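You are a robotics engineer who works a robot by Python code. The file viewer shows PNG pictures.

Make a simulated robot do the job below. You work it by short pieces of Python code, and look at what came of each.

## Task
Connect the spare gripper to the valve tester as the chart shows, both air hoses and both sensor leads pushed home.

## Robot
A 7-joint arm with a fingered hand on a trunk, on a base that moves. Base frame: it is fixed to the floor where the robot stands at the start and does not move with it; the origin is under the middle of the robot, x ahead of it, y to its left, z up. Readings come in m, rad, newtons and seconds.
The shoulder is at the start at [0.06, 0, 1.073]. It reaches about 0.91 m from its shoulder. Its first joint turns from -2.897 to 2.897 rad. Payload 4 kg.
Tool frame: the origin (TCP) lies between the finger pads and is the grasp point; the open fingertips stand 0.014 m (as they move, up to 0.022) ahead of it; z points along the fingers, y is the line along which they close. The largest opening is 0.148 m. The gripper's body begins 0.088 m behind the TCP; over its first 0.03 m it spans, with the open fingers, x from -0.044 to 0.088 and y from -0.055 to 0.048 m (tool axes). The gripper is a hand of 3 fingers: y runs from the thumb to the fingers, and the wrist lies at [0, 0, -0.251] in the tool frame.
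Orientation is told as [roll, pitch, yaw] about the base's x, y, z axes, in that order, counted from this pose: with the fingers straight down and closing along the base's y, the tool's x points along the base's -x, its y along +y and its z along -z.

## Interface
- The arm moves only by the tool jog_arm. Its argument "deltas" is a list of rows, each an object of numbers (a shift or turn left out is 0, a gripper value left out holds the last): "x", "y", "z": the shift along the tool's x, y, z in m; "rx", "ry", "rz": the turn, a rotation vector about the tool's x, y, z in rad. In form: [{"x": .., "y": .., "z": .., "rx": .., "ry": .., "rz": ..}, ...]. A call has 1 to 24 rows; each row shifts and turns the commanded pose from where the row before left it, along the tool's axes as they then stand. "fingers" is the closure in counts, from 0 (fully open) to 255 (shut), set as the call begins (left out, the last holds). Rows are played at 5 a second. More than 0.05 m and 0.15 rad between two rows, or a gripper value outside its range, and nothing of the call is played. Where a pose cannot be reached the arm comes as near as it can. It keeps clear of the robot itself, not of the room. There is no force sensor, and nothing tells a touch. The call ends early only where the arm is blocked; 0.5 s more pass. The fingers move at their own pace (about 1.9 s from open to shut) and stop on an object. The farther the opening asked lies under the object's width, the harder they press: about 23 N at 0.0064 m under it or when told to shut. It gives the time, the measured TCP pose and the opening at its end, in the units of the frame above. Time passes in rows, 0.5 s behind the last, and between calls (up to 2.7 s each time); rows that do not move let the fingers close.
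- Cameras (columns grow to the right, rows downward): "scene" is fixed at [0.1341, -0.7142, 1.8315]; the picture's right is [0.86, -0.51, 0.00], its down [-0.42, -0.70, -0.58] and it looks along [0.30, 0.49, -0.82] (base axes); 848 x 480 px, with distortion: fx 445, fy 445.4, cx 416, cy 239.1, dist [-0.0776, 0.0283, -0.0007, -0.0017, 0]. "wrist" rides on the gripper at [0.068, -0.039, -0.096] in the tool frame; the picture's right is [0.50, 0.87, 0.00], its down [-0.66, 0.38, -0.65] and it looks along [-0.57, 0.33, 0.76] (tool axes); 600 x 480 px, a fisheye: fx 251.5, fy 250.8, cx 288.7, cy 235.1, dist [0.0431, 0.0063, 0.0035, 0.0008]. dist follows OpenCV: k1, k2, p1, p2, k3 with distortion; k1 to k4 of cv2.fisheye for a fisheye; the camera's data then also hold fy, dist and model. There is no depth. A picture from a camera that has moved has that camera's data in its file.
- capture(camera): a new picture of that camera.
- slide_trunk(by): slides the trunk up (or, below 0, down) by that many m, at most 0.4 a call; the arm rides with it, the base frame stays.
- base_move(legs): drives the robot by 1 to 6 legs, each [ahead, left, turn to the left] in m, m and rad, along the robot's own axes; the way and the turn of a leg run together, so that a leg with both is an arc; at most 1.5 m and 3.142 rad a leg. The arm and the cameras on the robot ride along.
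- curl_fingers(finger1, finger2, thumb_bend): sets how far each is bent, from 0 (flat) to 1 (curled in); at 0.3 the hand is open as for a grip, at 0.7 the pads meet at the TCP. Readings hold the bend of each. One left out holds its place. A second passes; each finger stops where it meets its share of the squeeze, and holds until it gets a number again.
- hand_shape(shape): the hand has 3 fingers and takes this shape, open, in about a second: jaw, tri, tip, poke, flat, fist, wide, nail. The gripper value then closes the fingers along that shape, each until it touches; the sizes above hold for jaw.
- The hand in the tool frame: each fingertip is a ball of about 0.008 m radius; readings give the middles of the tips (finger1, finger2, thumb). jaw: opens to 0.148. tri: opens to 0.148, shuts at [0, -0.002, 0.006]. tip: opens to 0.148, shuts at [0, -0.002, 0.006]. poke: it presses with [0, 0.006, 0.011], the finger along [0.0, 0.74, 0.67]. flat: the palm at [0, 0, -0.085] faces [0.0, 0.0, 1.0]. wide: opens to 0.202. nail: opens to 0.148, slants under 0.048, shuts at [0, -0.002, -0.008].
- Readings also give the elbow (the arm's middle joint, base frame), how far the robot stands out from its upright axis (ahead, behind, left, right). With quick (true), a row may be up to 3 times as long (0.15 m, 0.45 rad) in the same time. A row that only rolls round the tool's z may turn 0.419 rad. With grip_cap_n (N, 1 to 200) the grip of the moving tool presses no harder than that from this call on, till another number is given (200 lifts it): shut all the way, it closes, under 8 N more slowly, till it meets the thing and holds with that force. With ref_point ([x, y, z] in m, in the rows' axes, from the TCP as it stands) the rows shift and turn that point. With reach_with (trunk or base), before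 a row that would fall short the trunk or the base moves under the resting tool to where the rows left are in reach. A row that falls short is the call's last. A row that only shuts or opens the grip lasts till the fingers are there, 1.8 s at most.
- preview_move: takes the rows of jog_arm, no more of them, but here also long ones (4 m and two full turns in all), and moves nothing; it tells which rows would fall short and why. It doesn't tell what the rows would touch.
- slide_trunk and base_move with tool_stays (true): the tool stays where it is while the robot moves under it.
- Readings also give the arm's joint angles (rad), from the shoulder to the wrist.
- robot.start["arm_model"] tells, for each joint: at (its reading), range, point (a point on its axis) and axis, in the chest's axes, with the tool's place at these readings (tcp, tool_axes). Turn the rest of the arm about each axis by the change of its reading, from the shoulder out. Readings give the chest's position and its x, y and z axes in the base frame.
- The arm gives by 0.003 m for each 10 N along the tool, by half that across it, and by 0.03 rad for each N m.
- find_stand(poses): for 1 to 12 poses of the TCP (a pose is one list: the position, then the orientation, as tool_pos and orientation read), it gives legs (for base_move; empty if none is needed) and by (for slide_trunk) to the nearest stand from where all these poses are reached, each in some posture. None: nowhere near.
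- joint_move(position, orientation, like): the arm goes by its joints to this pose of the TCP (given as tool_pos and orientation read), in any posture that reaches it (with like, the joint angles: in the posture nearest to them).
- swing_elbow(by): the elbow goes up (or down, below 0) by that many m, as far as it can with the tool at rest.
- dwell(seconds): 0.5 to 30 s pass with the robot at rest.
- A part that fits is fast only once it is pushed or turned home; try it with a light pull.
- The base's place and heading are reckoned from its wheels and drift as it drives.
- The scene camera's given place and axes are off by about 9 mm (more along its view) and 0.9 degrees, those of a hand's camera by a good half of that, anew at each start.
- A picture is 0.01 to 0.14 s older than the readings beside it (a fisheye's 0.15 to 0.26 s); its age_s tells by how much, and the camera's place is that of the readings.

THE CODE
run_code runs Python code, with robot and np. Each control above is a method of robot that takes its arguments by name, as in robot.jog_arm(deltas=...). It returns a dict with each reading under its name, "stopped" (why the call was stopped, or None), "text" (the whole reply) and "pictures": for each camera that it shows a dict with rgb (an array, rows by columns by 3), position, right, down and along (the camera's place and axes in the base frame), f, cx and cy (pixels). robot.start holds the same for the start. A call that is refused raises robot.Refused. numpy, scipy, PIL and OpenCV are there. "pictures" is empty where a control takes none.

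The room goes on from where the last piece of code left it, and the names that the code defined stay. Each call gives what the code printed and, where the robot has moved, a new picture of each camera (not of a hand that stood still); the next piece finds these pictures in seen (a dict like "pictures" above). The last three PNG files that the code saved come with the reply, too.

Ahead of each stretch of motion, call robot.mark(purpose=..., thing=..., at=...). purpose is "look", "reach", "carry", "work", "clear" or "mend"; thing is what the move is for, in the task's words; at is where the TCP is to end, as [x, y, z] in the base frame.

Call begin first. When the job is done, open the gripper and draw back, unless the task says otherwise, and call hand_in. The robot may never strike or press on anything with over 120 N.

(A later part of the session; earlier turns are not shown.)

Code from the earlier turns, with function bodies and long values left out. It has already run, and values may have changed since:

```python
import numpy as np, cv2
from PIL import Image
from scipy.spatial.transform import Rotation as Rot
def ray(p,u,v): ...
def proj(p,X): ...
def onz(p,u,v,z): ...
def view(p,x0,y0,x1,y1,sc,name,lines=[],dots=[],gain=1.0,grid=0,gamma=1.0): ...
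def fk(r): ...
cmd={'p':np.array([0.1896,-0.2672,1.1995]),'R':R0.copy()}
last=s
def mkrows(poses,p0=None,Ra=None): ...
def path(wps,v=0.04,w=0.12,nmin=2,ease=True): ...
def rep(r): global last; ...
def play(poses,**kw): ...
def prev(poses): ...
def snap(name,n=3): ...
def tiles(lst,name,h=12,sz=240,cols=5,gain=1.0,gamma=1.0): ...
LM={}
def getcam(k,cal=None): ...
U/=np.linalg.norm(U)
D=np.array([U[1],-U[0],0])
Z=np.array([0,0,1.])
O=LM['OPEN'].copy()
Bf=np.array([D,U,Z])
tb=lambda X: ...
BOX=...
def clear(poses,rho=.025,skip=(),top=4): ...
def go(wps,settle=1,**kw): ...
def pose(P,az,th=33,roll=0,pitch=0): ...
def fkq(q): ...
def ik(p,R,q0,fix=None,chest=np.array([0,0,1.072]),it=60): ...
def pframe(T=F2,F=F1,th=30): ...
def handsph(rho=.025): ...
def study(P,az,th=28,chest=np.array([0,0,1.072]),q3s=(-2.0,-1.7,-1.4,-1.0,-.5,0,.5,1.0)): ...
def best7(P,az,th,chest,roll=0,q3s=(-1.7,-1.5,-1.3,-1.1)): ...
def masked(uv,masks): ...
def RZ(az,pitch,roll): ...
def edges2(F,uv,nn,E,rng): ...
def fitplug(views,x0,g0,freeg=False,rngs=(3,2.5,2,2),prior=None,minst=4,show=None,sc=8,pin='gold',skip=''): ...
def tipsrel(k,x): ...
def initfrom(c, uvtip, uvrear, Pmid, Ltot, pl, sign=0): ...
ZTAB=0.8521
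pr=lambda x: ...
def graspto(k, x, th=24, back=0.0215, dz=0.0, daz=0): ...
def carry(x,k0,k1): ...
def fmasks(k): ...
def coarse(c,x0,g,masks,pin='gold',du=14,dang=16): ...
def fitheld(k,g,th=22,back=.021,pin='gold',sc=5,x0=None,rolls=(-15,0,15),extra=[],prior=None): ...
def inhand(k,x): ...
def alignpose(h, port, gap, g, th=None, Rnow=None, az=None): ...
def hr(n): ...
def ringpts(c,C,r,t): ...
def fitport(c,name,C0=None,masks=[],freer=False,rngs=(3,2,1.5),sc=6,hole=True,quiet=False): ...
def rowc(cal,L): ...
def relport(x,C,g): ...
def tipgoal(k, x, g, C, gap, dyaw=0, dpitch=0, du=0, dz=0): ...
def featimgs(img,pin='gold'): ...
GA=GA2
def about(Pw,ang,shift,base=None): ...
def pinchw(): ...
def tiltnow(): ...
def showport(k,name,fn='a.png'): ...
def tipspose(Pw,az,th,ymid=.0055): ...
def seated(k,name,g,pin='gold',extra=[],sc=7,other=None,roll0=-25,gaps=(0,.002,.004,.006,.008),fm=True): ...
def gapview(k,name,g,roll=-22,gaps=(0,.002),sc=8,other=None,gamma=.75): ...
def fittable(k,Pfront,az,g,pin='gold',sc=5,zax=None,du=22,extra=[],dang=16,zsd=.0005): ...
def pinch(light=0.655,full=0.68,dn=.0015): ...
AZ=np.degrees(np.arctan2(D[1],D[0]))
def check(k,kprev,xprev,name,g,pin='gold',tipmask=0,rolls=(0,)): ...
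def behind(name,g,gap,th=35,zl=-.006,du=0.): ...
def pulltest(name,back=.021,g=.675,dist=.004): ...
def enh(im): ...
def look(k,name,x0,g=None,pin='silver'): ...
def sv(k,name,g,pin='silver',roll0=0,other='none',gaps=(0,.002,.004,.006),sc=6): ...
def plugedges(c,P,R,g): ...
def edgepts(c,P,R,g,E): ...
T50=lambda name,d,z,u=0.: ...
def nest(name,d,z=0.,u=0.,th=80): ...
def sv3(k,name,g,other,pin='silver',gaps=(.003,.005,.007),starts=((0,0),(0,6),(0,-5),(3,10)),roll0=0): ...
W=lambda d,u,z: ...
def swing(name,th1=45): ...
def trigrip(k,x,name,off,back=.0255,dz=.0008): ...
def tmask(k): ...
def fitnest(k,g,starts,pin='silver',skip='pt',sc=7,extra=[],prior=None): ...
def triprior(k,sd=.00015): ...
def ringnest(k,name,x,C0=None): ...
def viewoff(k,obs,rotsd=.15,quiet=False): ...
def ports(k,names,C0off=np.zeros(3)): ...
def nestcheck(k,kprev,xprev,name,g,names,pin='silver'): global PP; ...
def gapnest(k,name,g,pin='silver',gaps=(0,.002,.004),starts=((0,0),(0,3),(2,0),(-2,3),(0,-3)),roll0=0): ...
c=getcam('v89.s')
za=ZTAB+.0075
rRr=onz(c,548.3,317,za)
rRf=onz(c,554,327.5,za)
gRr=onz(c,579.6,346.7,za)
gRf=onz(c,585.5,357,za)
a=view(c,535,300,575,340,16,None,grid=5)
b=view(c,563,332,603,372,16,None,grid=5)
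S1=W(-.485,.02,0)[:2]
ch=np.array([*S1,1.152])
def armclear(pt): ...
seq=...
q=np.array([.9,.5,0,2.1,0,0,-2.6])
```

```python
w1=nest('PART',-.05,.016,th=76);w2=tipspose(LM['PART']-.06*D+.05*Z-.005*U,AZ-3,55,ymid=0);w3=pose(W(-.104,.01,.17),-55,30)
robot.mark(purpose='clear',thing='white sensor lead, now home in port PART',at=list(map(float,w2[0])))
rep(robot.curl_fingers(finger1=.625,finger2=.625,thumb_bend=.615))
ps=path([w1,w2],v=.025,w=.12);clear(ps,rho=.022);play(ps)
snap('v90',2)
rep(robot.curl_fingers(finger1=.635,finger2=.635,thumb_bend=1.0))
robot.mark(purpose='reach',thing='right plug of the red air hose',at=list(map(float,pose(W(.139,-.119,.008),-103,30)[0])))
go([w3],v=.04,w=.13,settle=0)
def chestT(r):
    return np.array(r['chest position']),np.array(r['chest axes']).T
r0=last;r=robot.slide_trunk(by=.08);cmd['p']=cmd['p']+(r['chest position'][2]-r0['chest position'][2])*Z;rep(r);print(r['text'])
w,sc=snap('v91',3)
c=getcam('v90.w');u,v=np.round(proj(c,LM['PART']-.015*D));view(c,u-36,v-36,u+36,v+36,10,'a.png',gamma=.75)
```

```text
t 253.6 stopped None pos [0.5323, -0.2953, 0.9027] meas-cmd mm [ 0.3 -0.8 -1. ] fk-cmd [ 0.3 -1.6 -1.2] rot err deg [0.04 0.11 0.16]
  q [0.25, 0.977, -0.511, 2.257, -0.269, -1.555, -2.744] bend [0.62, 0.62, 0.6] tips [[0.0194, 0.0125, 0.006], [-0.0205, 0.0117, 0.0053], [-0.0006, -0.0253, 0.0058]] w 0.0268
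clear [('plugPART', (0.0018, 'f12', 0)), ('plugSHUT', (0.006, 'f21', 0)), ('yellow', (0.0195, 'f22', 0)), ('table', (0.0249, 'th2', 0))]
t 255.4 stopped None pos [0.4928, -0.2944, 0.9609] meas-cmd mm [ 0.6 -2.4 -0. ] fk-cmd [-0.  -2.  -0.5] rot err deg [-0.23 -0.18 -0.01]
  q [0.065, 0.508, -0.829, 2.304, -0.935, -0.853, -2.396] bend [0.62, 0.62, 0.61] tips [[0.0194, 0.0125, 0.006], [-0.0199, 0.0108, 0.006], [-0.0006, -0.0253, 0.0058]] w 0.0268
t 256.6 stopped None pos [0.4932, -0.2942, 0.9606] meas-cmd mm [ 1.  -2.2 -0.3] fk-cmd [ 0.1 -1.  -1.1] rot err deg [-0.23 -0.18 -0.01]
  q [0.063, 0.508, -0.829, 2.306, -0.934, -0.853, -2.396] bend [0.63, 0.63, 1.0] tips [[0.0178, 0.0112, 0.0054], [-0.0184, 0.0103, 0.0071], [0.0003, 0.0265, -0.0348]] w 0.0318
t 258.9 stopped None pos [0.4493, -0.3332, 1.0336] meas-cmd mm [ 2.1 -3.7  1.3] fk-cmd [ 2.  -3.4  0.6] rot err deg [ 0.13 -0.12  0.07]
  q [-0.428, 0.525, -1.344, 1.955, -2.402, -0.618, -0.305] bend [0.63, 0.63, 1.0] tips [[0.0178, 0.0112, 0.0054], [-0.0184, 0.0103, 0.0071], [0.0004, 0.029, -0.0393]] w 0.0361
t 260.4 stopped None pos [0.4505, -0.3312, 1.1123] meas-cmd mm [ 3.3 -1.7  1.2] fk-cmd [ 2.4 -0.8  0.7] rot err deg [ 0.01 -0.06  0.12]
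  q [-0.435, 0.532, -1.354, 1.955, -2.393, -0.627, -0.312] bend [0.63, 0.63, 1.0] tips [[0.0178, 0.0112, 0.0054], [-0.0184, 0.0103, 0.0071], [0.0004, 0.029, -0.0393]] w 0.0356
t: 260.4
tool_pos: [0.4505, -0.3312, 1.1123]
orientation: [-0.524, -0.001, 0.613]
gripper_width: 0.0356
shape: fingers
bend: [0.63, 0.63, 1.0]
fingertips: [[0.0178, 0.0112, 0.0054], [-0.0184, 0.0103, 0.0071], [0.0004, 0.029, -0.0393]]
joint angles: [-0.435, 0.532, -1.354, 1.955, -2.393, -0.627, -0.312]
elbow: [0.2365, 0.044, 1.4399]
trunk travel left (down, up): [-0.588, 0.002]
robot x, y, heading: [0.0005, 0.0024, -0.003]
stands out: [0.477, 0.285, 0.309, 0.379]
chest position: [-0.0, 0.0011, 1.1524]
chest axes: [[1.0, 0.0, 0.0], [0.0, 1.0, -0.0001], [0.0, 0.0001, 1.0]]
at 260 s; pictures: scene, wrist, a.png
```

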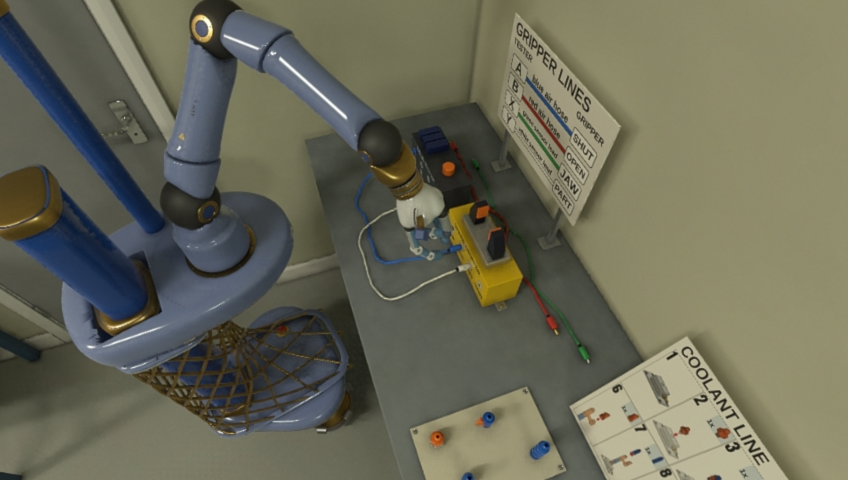

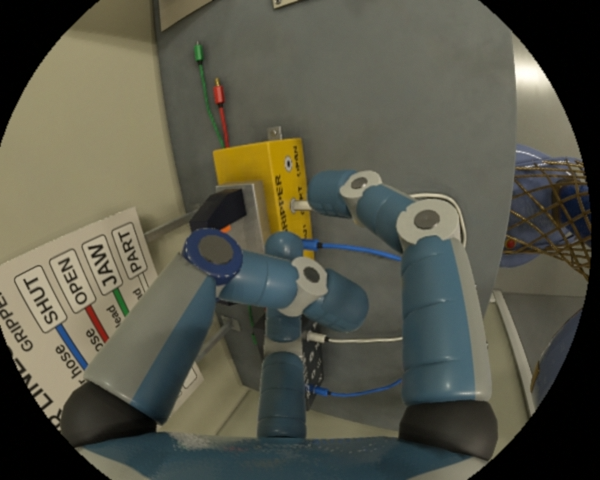

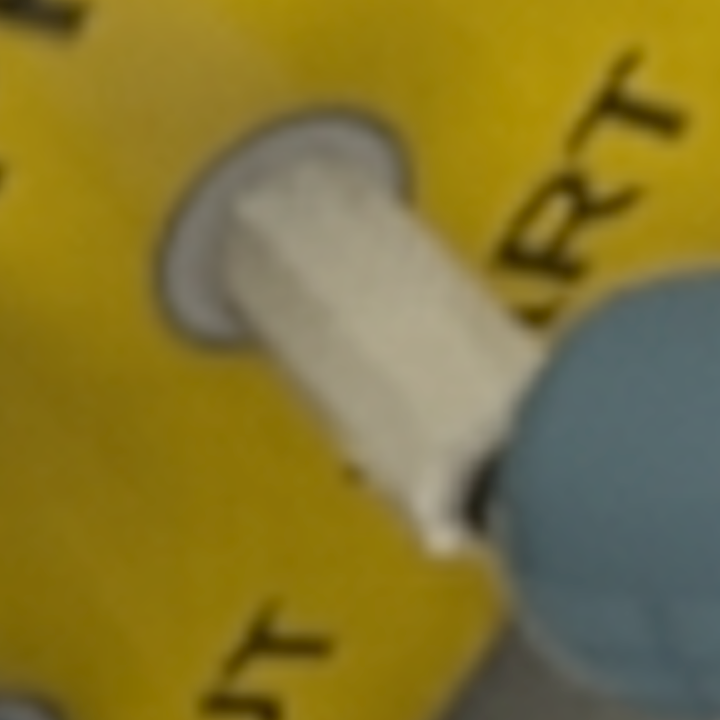

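```python
def bmove(legs,**kw):
    r0=last;r=robot.base_move(legs=legs,**kw)
    (c0,A0),(c1,A1)=chestT(r0),chestT(r);dh=r['robot x, y, heading'][2]-r0['robot x, y, heading'][2];dh2=np.arctan2(A1[1,0],A1[0,0])-np.arctan2(A0[1,0],A0[0,0])
    if not kw.get('tool_stays'):
        M=Rot.from_rotvec(Z*dh2).as_matrix();cmd['p']=c1+M@(cmd['p']-c0);cmd['R']=M@cmd['R']
    rep(r);print(r['robot x, y, heading'],r['chest position'],r['chest axes'],r['stopped']);return r
r=bmove([[.075,-.232,0]])
w,sc=snap('v92',3)
```

```text
t 262.7 stopped None pos [0.525, -0.5641, 1.1137] meas-cmd mm [ 1.8 -0.3  1.9] fk-cmd [ 3.2 -1.   1.7] rot err deg [ 0.08 -0.15  0.13]
  q [-0.435, 0.531, -1.354, 1.953, -2.393, -0.627, -0.311] bend [0.63, 0.63, 1.0] tips [[0.0178, 0.0112, 0.0054], [-0.0184, 0.0103, 0.0071], [-0.0001, 0.0287, -0.0379]] w 0.0355
[0.075, -0.2352, -0.001] [0.0753, -0.2341, 1.1531] [[1.0, 0.0019, 0.0001], [-0.0019, 1.0, -0.0001], [-0.0001, 0.0001, 1.0]] None
at 263 s; pictures: scene, wrist
```

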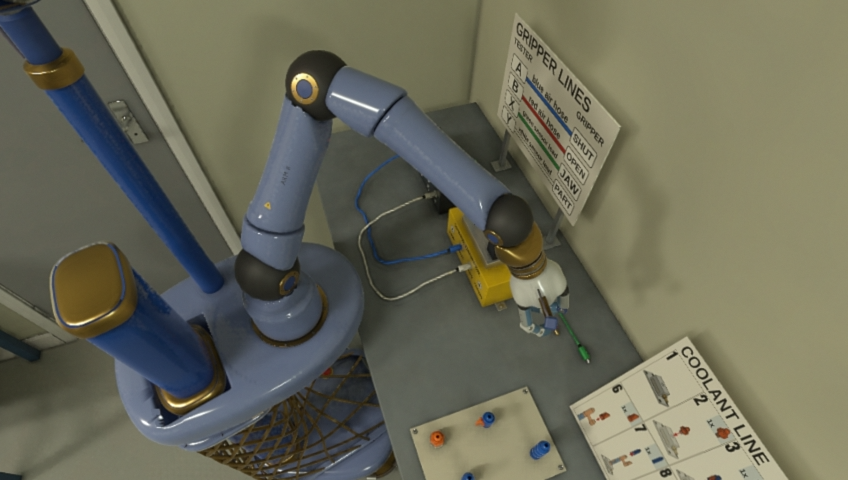

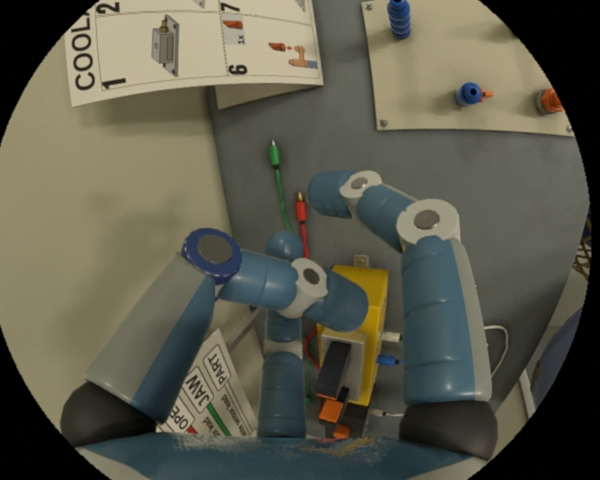

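```python
c=getcam('v92.w');lst=[]
for n in ['bolt','cc1','cc2','pl1','pl2','pl3','sc1','sc2','sc3','tab1','tab2','yb','yt','ytb','ch3','ch4']:
    u,v=proj(c,LM[n]);print(n,tb(LM[n]).round(3),round(u,1),round(v,1))
    if 5<u<595 and 5<v<435: lst.append((c,u,v,n))
for n,P in(('rR',rRr),('gR',gRr)): lst.append((c,*proj(c,P),n))
tiles(lst,'a.png',h=12,sz=300,cols=5)
hov=pose(W(.139,-.120,.05),-103,30);ps=path([pose(W(.12,-.17,.17),-85,30),hov],v=.04,w=.13);r=prev(ps)
```

```text
bolt [ 0.046 -0.045  0.001] 359.5 260.8
cc1 [ 0.084 -0.313  0.003] 322.2 85.9
cc2 [ 0.234 -0.313  0.265] 70.7 108.7
pl1 [-0.254 -0.242  0.005] 572.8 137.3
pl2 [ 0.015 -0.242  0.005] 376.2 131.4
pl3 [ 0.016 -0.423  0.004] 359.5 2.9
sc1 [-0.245 -0.252  0.005] 567.6 129.4
sc2 [ 0.006 -0.251  0.006] 381.9 124.1
sc3 [ 0.007 -0.415  0.005] 366.7 7.0
tab1 [ 0.057 -0.055  0.001] 352.8 254.8
tab2 [ 0.033 -0.055  0.001] 367.3 255.8
yb [ 0.001 -0.032  0.001] 387.2 269.9
yt [ 0.002 -0.032  0.097] 377.8 307.0
ytb [ 0.09  -0.032  0.098] 313.7 298.1
ch3 [0.241 0.028 0.149] 218.2 328.4
ch4 [0.244 0.451 0.144] 264.8 437.0
every row is in reach
fingertips at the last pose, as now bent (base frame): [[0.638, -0.501, 0.903], [0.673, -0.51, 0.904], [0.664, -0.468, 0.932]]
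at 263 s; pictures: scene, wrist, a.png
```

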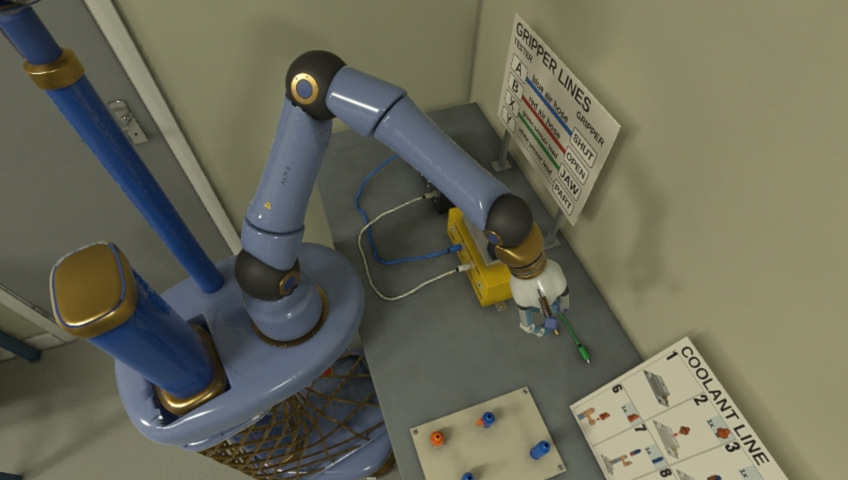

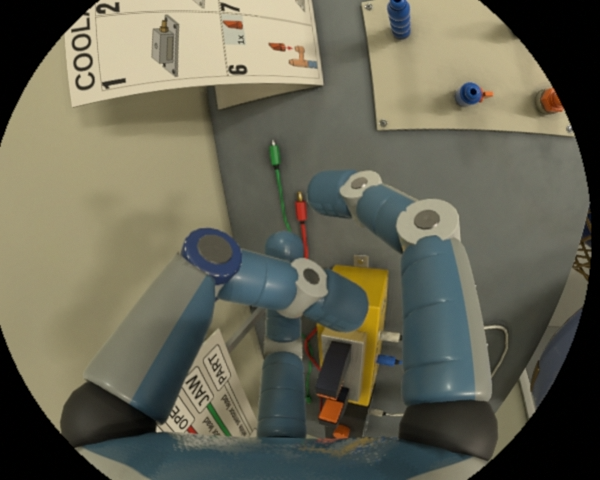

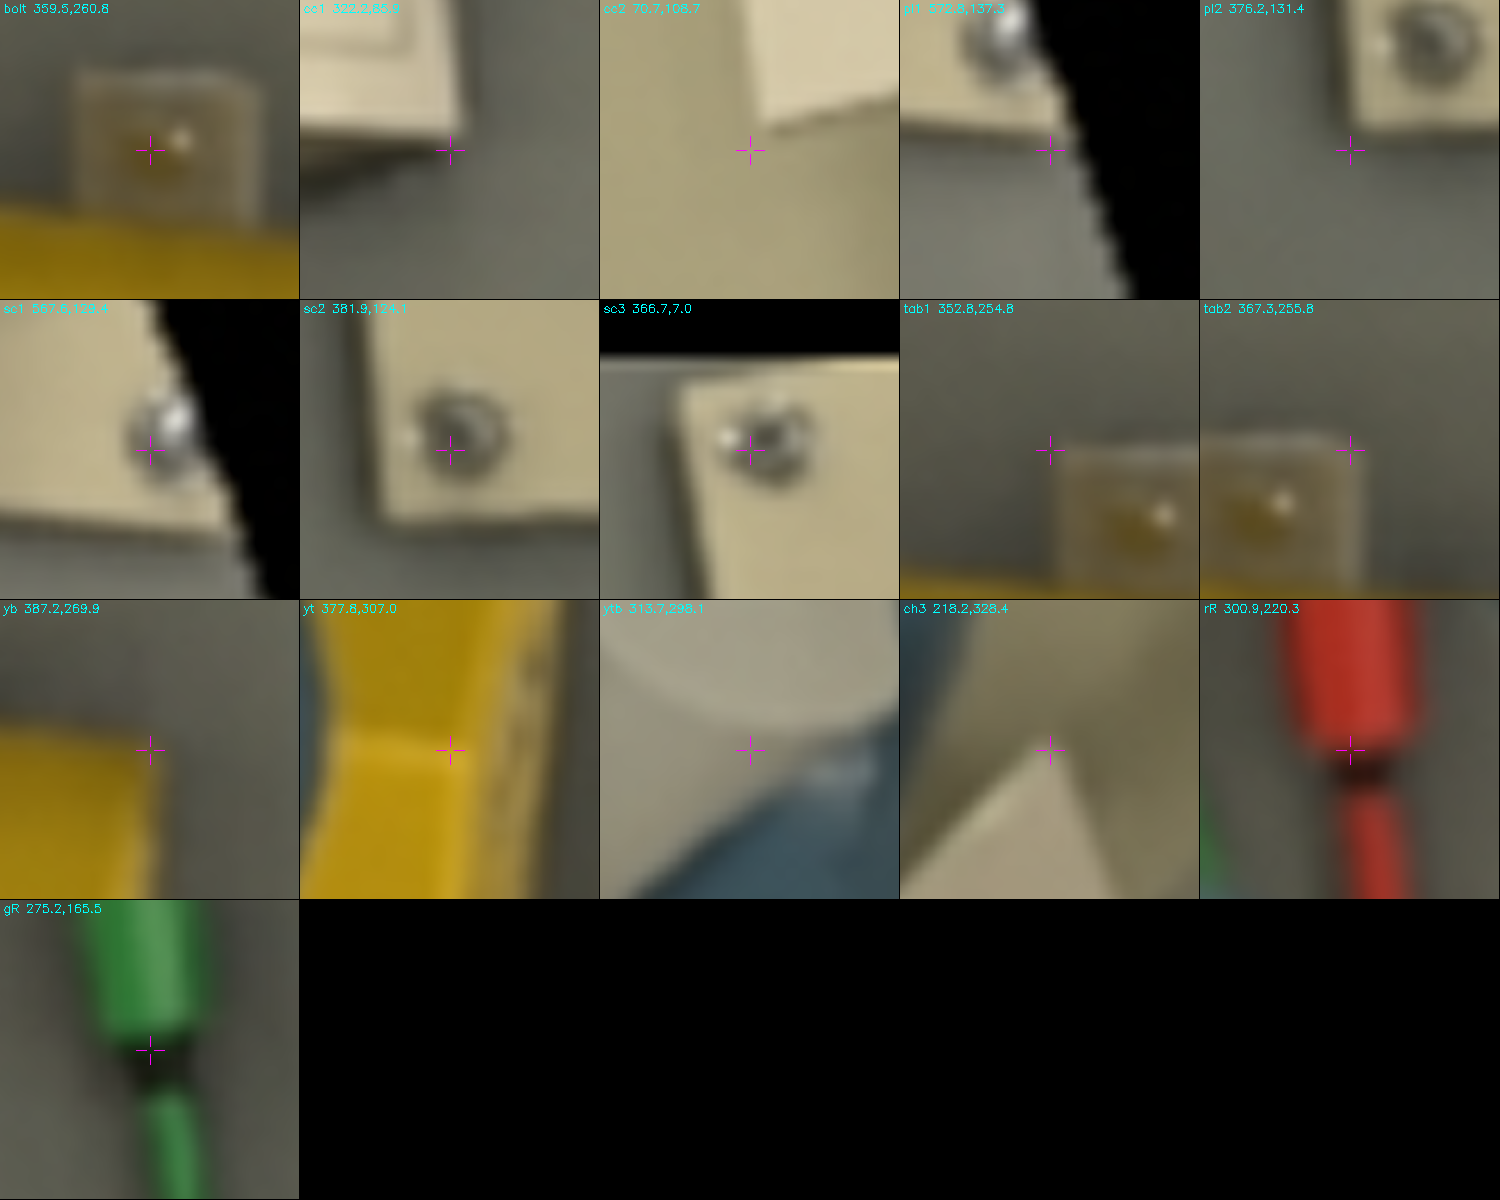

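```python
ch=np.array(last['chest position']);tgp=pose(W(.139,-.120,.008),-103,30)
for q3 in np.arange(-1.6,1.01,.25):
    q0=np.array([-.3+.7*q3*.8+.3,1.1,q3,1.3,-.3-q3*.8,.9,-1.4])
    q,pt=ik(*tgp,q0,fix=2,chest=ch)
    if q is not None: print(round(q3,2),q.round(2),'flip q5',round((q[4]+2*np.pi)%(2*np.pi)-np.pi,2),'q7',round((q[6]+2*np.pi)%(2*np.pi)-np.pi,2),'elbow',tb(pt[3]).round(2),armclear(pt))
qa=np.array(last['joint angles']);mid=pose(W(.125,-.16,.16),-95,30)
qb,pt=ik(*mid,[.2,.8,-.1,1.3,-.5,1,-1.5],fix=2,chest=ch);print(qb.round(2))
for f in np.linspace(0,1,9):
    p,R,J,pt=fkq(qa+(qb-qa)*f);print(round(f,2),tb(p+ch).round(3),armclear(pt+ch),end=' ');clear([(p+ch,R)],top=2)
```

```text
-1.6 [-0.36  1.74 -1.6   1.3   1.32  1.22 -2.2 ] flip q5 -1.82 q7 0.94 elbow [-0.13  0.18  0.25] [('jaws', np.float64(-0.009)), ('chart', np.float64(0.058))]
-1.35 [-0.35  1.55 -1.35  1.3   1.04  1.05 -2.12] flip q5 -2.1 q7 1.02 elbow [-0.12  0.18  0.3 ] [('jaws', np.float64(0.005)), ('chart', np.float64(0.058))]
-1.1 [-0.29  1.38 -1.1   1.3   0.72  0.9  -1.98] flip q5 -2.42 q7 1.16 elbow [-0.12  0.17  0.35] [('jaws', np.float64(0.013)), ('chart', np.float64(0.058))]
-0.85 [-0.19  1.25 -0.85  1.3   0.38  0.81 -1.79] flip q5 -2.77 q7 1.36 elbow [-0.12  0.14  0.38] [('jaws', np.float64(0.02)), ('chart', np.float64(0.058))]
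-0.6 [-0.07  1.15 -0.6   1.3   0.02  0.78 -1.57] flip q5 -3.12 q7 1.57 elbow [-0.11  0.1   0.41] [('jaws', np.float64(0.024)), ('chart', np.float64(0.058))]
-0.35 [ 0.07  1.08 -0.35  1.3  -0.3   0.8  -1.37] flip q5 2.84 q7 1.77 elbow [-0.11  0.07  0.43] [('jaws', np.float64(0.025)), ('chart', np.float64(0.058))]
-0.1 [ 0.22  1.05 -0.1   1.3  -0.59  0.86 -1.2 ] flip q5 2.55 q7 1.94 elbow [-0.12  0.03  0.44] [('jaws', np.float64(0.026)), ('chart', np.float64(0.058))]
0.15 [ 0.37  1.06  0.15  1.3  -0.84  0.95 -1.07] flip q5 2.3 q7 2.07 elbow [-0.12 -0.01  0.43] [('jaws', np.float64(0.026)), ('chart', np.float64(0.058))]
0.4 [ 0.51  1.09  0.4   1.3  -1.07  1.06 -0.98] flip q5 2.07 q7 2.16 elbow [-0.12 -0.04  0.43] [('jaws', np.float64(0.026)), ('chart', np.float64(0.058))]
0.65 [ 0.65  1.16  0.65  1.3  -1.28  1.2  -0.92] flip q5 1.86 q7 2.22 elbow [-0.12 -0.08  0.41] [('jaws', np.float64(0.026)), ('chart', np.float64(0.058))]
0.9 [ 0.76  1.27  0.9   1.3  -1.5   1.36 -0.89] flip q5 1.64 q7 2.25 elbow [-0.13 -0.11  0.38] [('jaws', np.float64(0.025)), ('chart', np.float64(0.058))]
[ 0.29  0.71 -0.1   1.43 -0.56  0.93 -1.52]
0.0 [ 0.028 -0.206  0.261] [('table', np.float64(0.271)), ('cchart', np.float64(0.274))] clear [('cchart', (0.1106, 'f12', 0)), ('nozzles', (0.158, 'f12', 0))]
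0.12 [ 0.101 -0.207  0.274] [('jaws', np.float64(0.251)), ('cchart', np.float64(0.258))] clear [('cchart', (0.0834, 'f12', 0)), ('jaws', (0.167, 'f20', 0))]
0.25 [ 0.154 -0.211  0.288] [('jaws', np.float64(0.227)), ('chart', np.float64(0.232))] clear [('cchart', (0.0784, 'f11', 0)), ('wall', (0.1356, 'f22', 0))]
0.38 [ 0.187 -0.219  0.297] [('chart', np.float64(0.204)), ('jaws', np.float64(0.206))] clear [('cchart', (0.0717, 'f12', 0)), ('wall', (0.0996, 'f22', 0))]
0.5 [ 0.201 -0.23   0.294] [('chart', np.float64(0.179)), ('jaws', np.float64(0.187))] clear [('cchart', (0.062, 'f12', 0)), ('wall', (0.0835, 'f22', 0))]
0.62 [ 0.197 -0.237  0.276] [('chart', np.float64(0.156)), ('jaws', np.float64(0.171))] clear [('cchart', (0.0572, 'f12', 0)), ('wall', (0.0826, 'f21', 0))]
0.75 [ 0.18  -0.233  0.245] [('chart', np.float64(0.135)), ('jaws', np.float64(0.158))] clear [('cchart', (0.0653, 'f12', 0)), ('wall', (0.0939, 'f21', 0))]
0.88 [ 0.154 -0.211  0.205] [('chart', np.float64(0.116)), ('jaws', np.float64(0.152))] clear [('cchart', (0.0931, 'f12', 0)), ('chart', (0.1083, 'palm-0.25', 0))]
1.0 [ 0.126 -0.165  0.17 ] [('chart', np.float64(0.101)), ('jaws', np.float64(0.152))] clear [('chart', (0.0927, 'palm-0.25', 0)), ('jaws', (0.0964, 'palm-0.12', 0))]
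at 263 s; pictures: none, as the robot has not moved
```

```python
seq=[pose(W(.12,-.17,.17),-85,30),pose(W(.139,-.120,.05),-103,30),pose(W(.139,-.120,.008),-103,30),pose(W(.139,-.125,.12),-100,31),pose(W(.14,-.135,.3),-80,40),pose(W(.14,-.14,.45),-58,48),pose(W(.13,-.14,.6),-38,56),pose(W(.08,-.15,.72),-25,62),pose(W(-.04,-.15,.72),-20,62),pose(W(-.05,-.05,.6),-18,58),pose(W(-.06,.15,.38),AZ,48),pose(W(-.07,.33,.17),AZ,36),pose(LM['B']-.06*D,AZ,30),pose(LM['B']-.02*D,AZ,35)]
r=prev(seq)
```

```text
would fall short: row 10, 11, 12, 13, 14 (row 10: the arm would meet the robot's body; short by 0.019 m and 0.017 rad; another posture of the arm reaches the last pose; with reach_with the robot looks for a place from which the rows are in reach)
fingertips at the last pose, as now bent (base frame): [[0.611, 0.034, 0.908], [0.619, 0.069, 0.909], [0.576, 0.06, 0.934]]
at 263 s; pictures: scene, wrist
```

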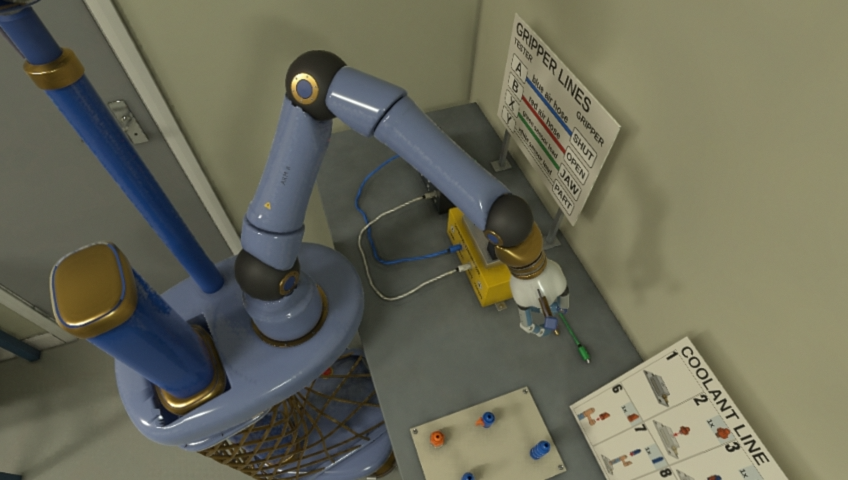

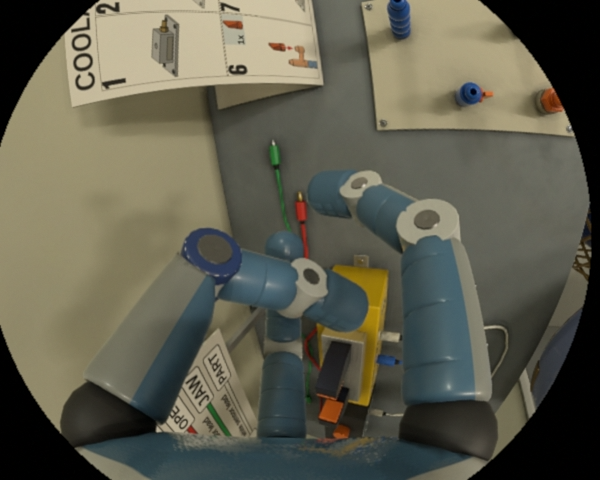

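```python
head=seq[:4]
def tryseq(rest,lab):
    r=robot.preview_move(deltas=mkrows(head+rest));print(lab,r['text'].split('\n')[0][:200])
endB=[pose(LM['B']-.06*D,AZ,30),pose(LM['B']-.02*D,AZ,35)]
for azs,ths,dd in(((-85,-70,-60,-55,-50,-50,-40,-22),(38,45,50,52,52,48,40,33),-.07),((-90,-85,-80,-80,-80,-80,-60,-30),(38,48,56,62,60,52,42,33),-.1),((-80,-58,-38,-25,-20,-18,-13,-13),(36,42,45,45,45,38,32,30),-.04),((-80,-58,-38,-25,-20,-18,-13,-13),(36,42,45,45,45,38,32,30),0.)):
    P_=[(.14,-.135,.3),(.14,-.14,.45),(.11,-.14,.58),(.05,-.15,.68),(dd,-.15,.68),(dd,-.03,.57),(dd,.16,.36),(-.07,.33,.17)]
    tryseq([pose(W(*p),a,t) for p,a,t in zip(P_,azs,ths)]+endB,str(azs))
```

```text
(-85, -70, -60, -55, -50, -50, -40, -22) every row is in reach
(-90, -85, -80, -80, -80, -80, -60, -30) every row is in reach
(-80, -58, -38, -25, -20, -18, -13, -13) every row is in reach
(-80, -58, -38, -25, -20, -18, -13, -13) every row is in reach
at 263 s; pictures: scene, wrist
```

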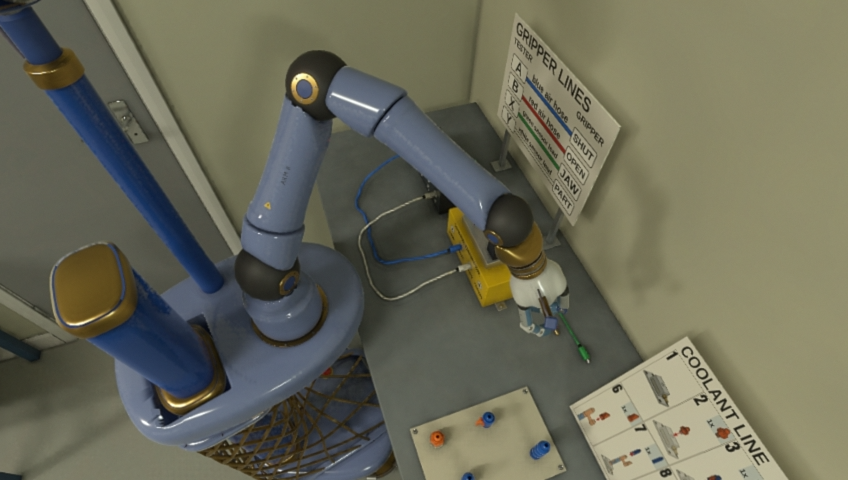

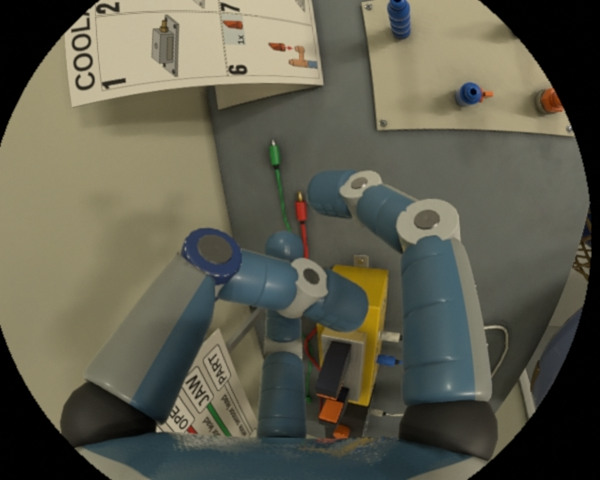

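```python
cmd['p']=cmd['p']+np.array([.0012,-.0005,.0005])
hov=pose(W(.1375,-.119,.042),-103,30)
ps=path([pose(W(.115,-.175,.16),-88,30),pose(W(.136,-.135,.085),-101,30),hov],v=.035,w=.12);clear(ps,rho=.021)
play(ps+[ps[-1]]*2)
w,sc=snap('v93');q=np.array(last['joint angles']);ch=np.array(last['chest position']);print(armclear(fkq(q)[3]+ch),ch)
q2,pt=ik(*pose(W(.1375,-.119,.008),-103,30),q,fix=2,chest=ch);print(q2.round(2),armclear(pt))
x=fittable('v93',rRf-.0015*D,-103,GA,sc=6);Image.fromarray(fitplug.im).save('a.png');print(tb(x[:3]))
```

```text
clear [('yellow', (0.0249, 'f10', 10)), ('table', (0.0328, 'f22', 10)), ('jaws', (0.0387, 'palm-0.20', 10)), ('chart', (0.0516, 'palm-0.25', 10))]
t 265.5 stopped None pos [0.6513, -0.5071, 0.9043] meas-cmd mm [ 0.8  2.2 -0. ] fk-cmd [2.9 0.4 1.6] rot err deg [-0.05  0.13  0.22]
  q [-0.342, 1.438, -1.299, 1.314, -2.232, -1.035, 1.04] bend [0.63, 0.63, 1.0] tips [[0.0178, 0.0112, 0.0054], [-0.0184, 0.0103, 0.0071], [-0.0001, 0.0287, -0.0379]] w 0.0355
[('jaws', np.float64(0.038)), ('chart', np.float64(0.058))] [ 0.0755 -0.2339  1.1531]
[-0.34  1.52 -1.3   1.31 -2.16 -1.01  1.04] [('jaws', np.float64(0.006)), ('chart', np.float64(0.06))]
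fit [   0.6464   -0.5304    0.86   -102.6736    0.6025   -1.7836] sd [0.19 0.25 0.54 0.41 0.46 0.95] med res 0.18 n [46]
v93 tips in plug frame mm [[-29.5, -16.3, 35.6], [-27.8, 19.9, 34.6]]
[ 0.1381 -0.1454  0.0073]
at 265 s; pictures: scene, wrist, a.png
```

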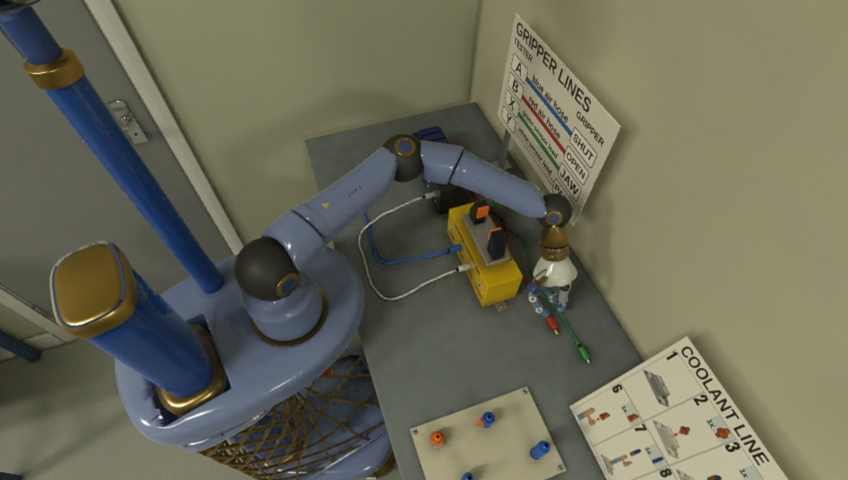

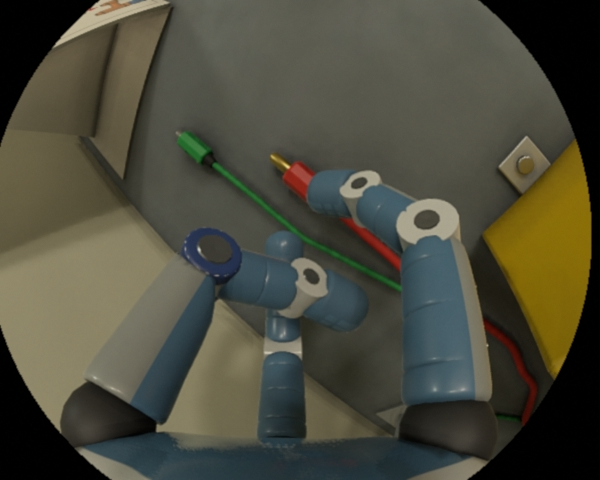

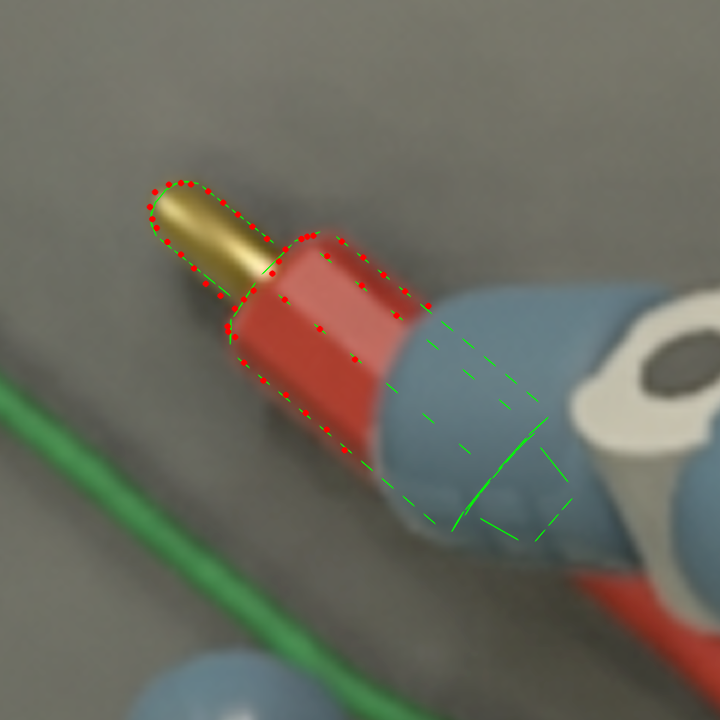

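```python
tg=graspto('v93',x,th=29,back=.0235,dz=.003);print(Bf@(tg[0]-cmd['p'])*1e3);clear([tg],rho=.021)
go([(tg[0]+.014*Z,tg[1]),tg],v=.012,settle=2)
w,sc=snap('v94');q=np.array(last['joint angles']);print(armclear(fkq(q)[3]+ch))
x=fittable('v94',x[:3],x[3],GA,sc=7);Image.fromarray(fitplug.im).save('a.png');print((Bf@(fk(last)[0]-cmd['p'])*1e3).round(1))
```

```text
[ -0.399   -5.2184 -31.773 ]
clear [('table', (0.0011, 'f22', 0)), ('yellow', (0.0172, 'palm-0.12', 0)), ('jaws', (0.0285, 'palm-0.25', 0)), ('rail', (0.0503, 'palm-0.12', 0))]
t 266.9 stopped None pos [0.6504, -0.5136, 0.8723] meas-cmd mm [ 1.4  0.7 -0.3] fk-cmd [ 1.5  0.3 -0.1] rot err deg [-0.15 -0.2  -0.16]
  q [-0.318, 1.478, -1.258, 1.309, -2.196, -0.988, 1.035] bend [0.63, 0.63, 1.0] tips [[0.0178, 0.0112, 0.0054], [-0.0184, 0.0103, 0.0071], [-0.0001, 0.0287, -0.0379]] w 0.0355
[('jaws', np.float64(0.011)), ('chart', np.float64(0.062))]
fit [   0.6455   -0.53      0.8594 -104.0493    1.9286   -0.7078] sd [0.16 0.09 0.27 0.5  0.78 0.56] med res 0.24 n [73]
v94 tips in plug frame mm [[-23.2, -17.6, 3.7], [-22.4, 18.7, 2.7]]
[ 1.4  0.6 -0.1]
at 267 s; pictures: scene, wrist, a.png
```

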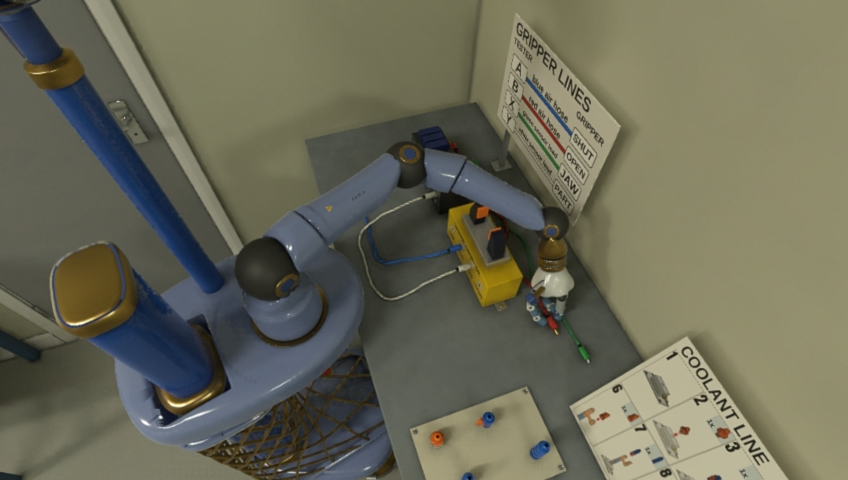

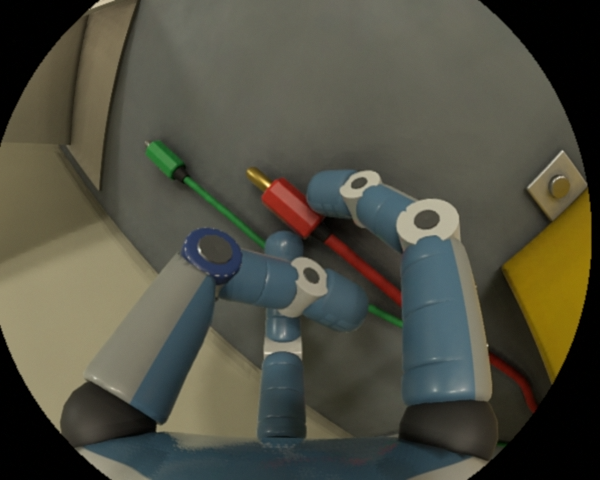

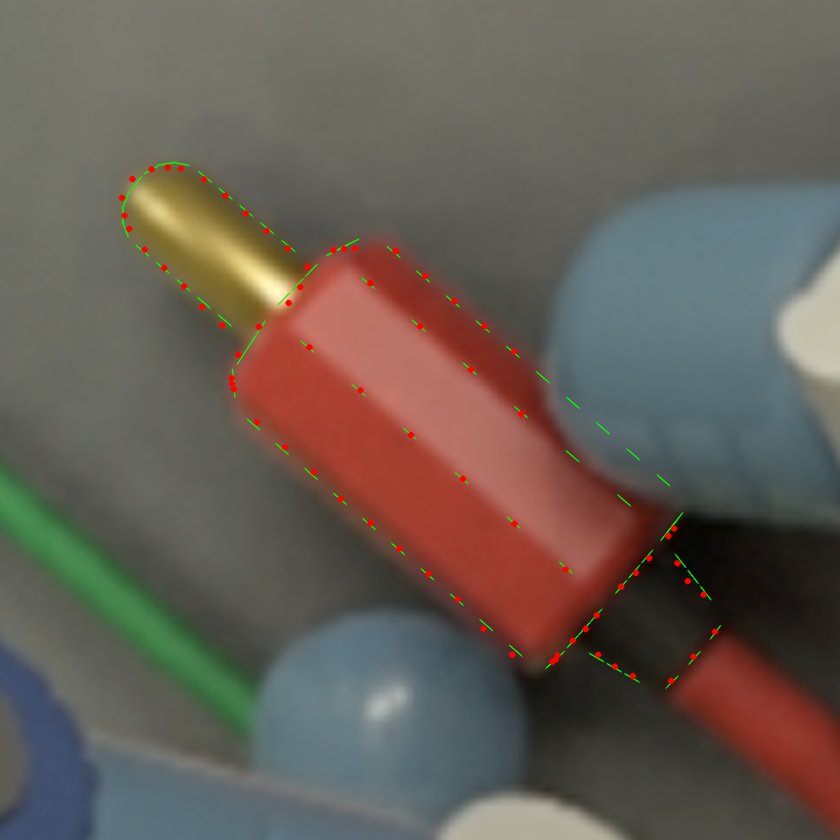

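```python
rep(robot.curl_fingers(finger1=.648,finger2=.648))
go([(cmd['p']+RZ(x[3],0,0)@np.array([-.001,-.0005,-.0035]),None)],v=.003,nmin=2,settle=0)
rep(robot.curl_fingers(finger1=.678,finger2=.678))
robot.mark(purpose='carry',thing='right plug of the red air hose, lifted over to port B',at=list(map(float,pose(LM['B']-.03*D,AZ,30)[0])))
go([(cmd['p']+.03*Z,None)],v=.012,settle=2)
w,sc=snap('v95');x=fitheld('v95',GA,th=29,sc=7);Image.fromarray(fitplug.im).save('a.png')
```

```text
t 267.8 stopped None pos [0.6505, -0.5136, 0.8725] meas-cmd mm [ 1.5  0.7 -0.1] fk-cmd [1.7 0.4 0.3] rot err deg [-0.15 -0.2  -0.16]
  q [-0.318, 1.477, -1.258, 1.309, -2.196, -0.988, 1.035] bend [0.64, 0.64, 1.0] tips [[0.0167, 0.0097, 0.0061], [-0.0173, 0.0084, 0.0059], [-0.0003, 0.0289, -0.0391]] w 0.0356
t 268.5 stopped None pos [0.649, -0.5132, 0.8696] meas-cmd mm [ 0.2 -0.   0.5] fk-cmd [ 0.9 -0.4  0.4] rot err deg [-0.15 -0.2  -0.16]
  q [-0.319, 1.482, -1.255, 1.312, -2.192, -0.983, 1.035] bend [0.64, 0.64, 1.0] tips [[0.0167, 0.0097, 0.0061], [-0.0173, 0.0084, 0.0059], [-0.0003, 0.0289, -0.0391]] w 0.0356
t 269.7 stopped None pos [0.649, -0.5134, 0.8696] meas-cmd mm [ 0.2 -0.2  0.5] fk-cmd [ 0.9 -0.5  0.3] rot err deg [-0.15 -0.2  -0.16]
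  q [-0.319, 1.482, -1.255, 1.312, -2.192, -0.983, 1.035] bend [0.65, 0.66, 1.0] tips [[0.0138, 0.0055, 0.008], [-0.0124, 0.0073, 0.0055], [0.0005, 0.0285, -0.0376]] w 0.0379
t 271.2 stopped None pos [0.6492, -0.5121, 0.9004] meas-cmd mm [0.4 1.1 1.3] fk-cmd [ 1.6 -0.9  1.2] rot err deg [-0.15 -0.2  -0.16]
  q [-0.328, 1.435, -1.286, 1.325, -2.215, -1.019, 1.018] bend [0.65, 0.67, 1.0] tips [[0.0149, 0.0074, 0.008], [-0.0121, 0.0067, 0.006], [0.0005, 0.0285, -0.0376]] w 0.0378
fit [   0.645    -0.5322    0.8899 -104.4469    3.1937    7.6207] sd [0.15 0.12 0.27 0.53 0.81 0.83] med res 0.3 n [63] score 8.33
v95 tips in plug frame mm [[-21.5, -14.6, 1.0], [-22.5, 12.3, 3.2]]
at 271 s; pictures: scene, wrist, a.png
```

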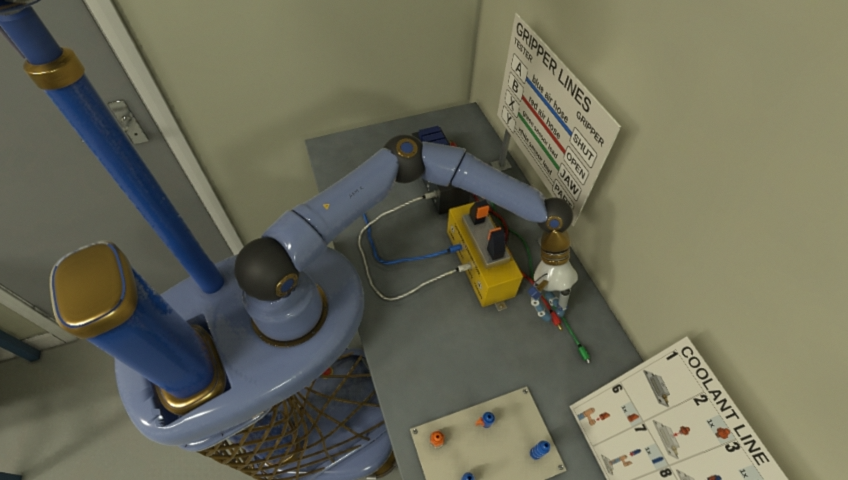

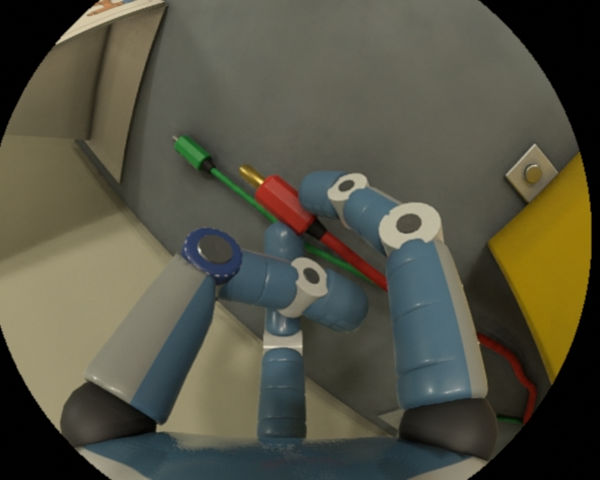

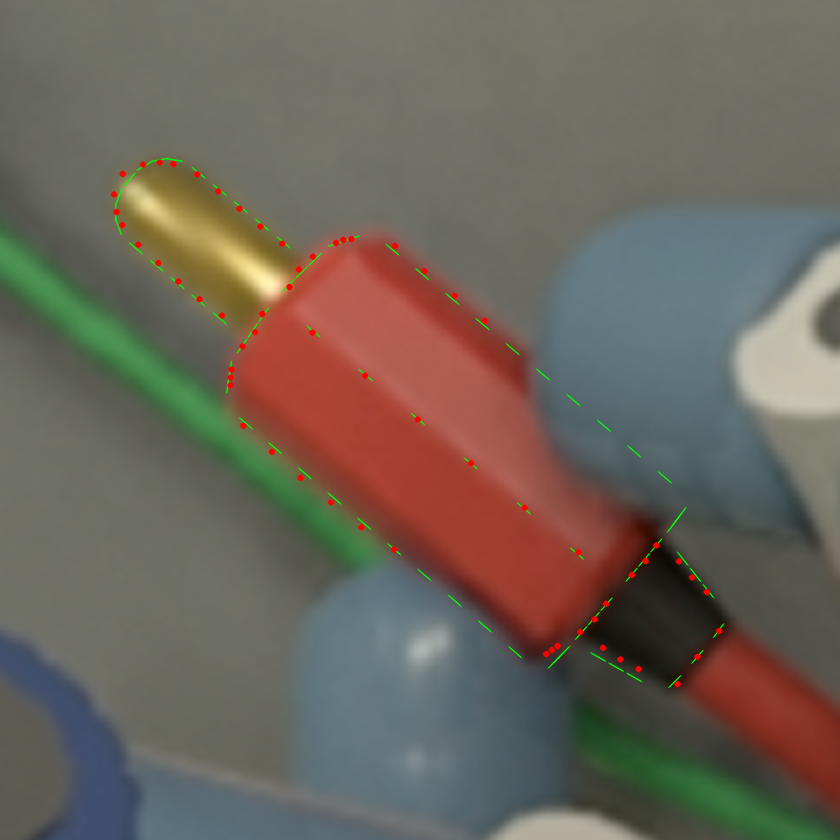

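```python
xw=x.copy()
wps=[pose(W(.139,-.128,.13),-101,32),pose(W(.14,-.135,.28),-88,39),pose(W(.135,-.14,.42),-74,46)]
ps=path(wps,v=.028,w=.08);print(len(ps));clear(ps,rho=.017)
play(ps+[ps[-1]]*2)
w,sc=snap('v96');x=fitheld('v96',GA,x0=carry(xw,'v95','v96'),sc=7,rolls=(-8,0,8));Image.fromarray(fitplug.im).save('a.png');print(carry(xw,'v95','v96').round(3))
```

```text
16
clear [('yellow', (0.0318, 'f10', 0)), ('table', (0.038, 'f12', 0)), ('jaws', (0.0425, 'palm-0.20', 0)), ('chart', (0.0545, 'palm-0.25', 2))]
t 274.9 stopped None pos [0.645, -0.525, 1.2824] meas-cmd mm [-0.1  1.4 -0.9] fk-cmd [0.8 0.5 0.2] rot err deg [ 0.19 -0.06  0.21]
  q [-0.538, 0.923, -1.695, 1.328, -2.496, -1.072, 0.424] bend [0.64, 0.67, 1.0] tips [[0.0147, 0.0082, 0.0067], [-0.0121, 0.0067, 0.006], [0.0004, 0.0284, -0.0397]] w 0.0375
fit [  0.6503  -0.5464   1.2799 -75.1564  24.4308   5.9001] sd [0.2  0.11 0.29 0.59 0.82 0.93] med res 0.3 n [60] score 7.81
v96 tips in plug frame mm [[-22.6, -14.2, 2.3], [-22.0, 12.6, 3.8]]
[  0.651  -0.547   1.279 -75.575  19.893   7.951]
at 275 s; pictures: scene, wrist, a.png
```

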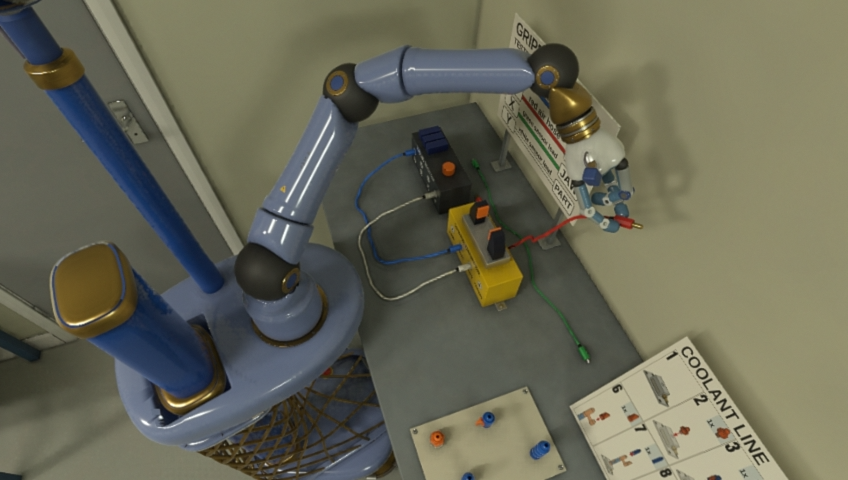

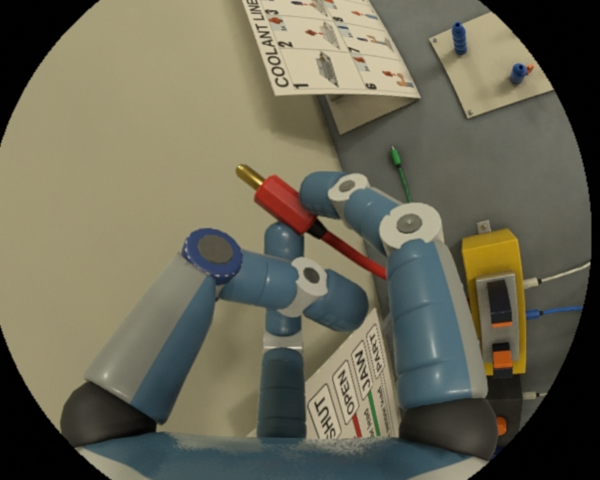

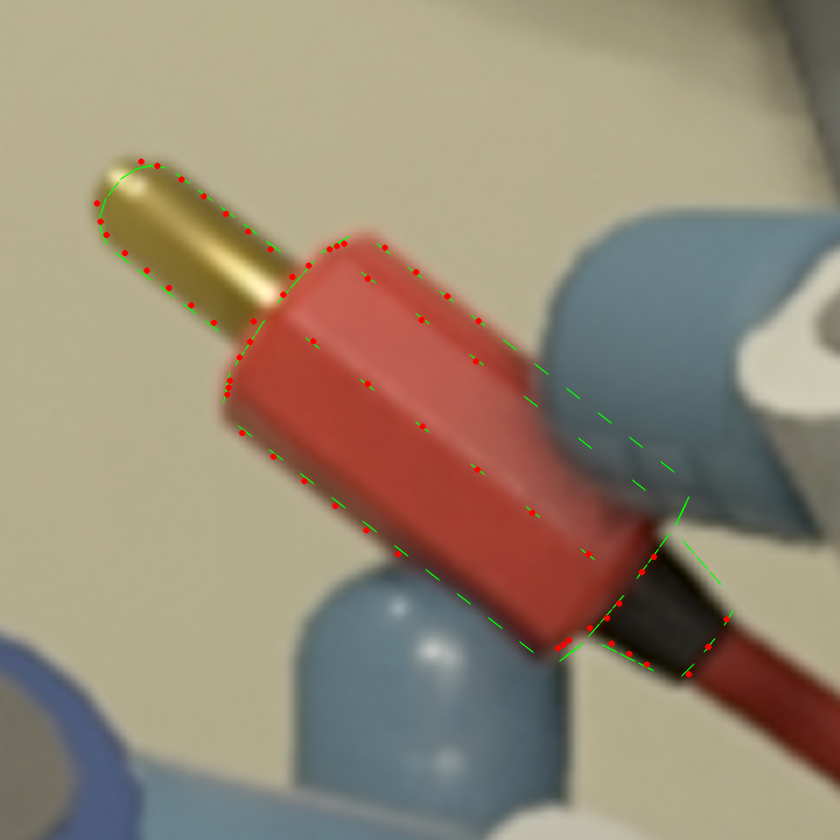

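```python
import inspect
w,sc=snap('v97')
view(sc,0,0,848,480,1.6,'a.png',grid=50);view(w,0,0,600,480,1.6,'b.png',grid=50)
```

```text
at 275 s; pictures: a.png, b.png
```

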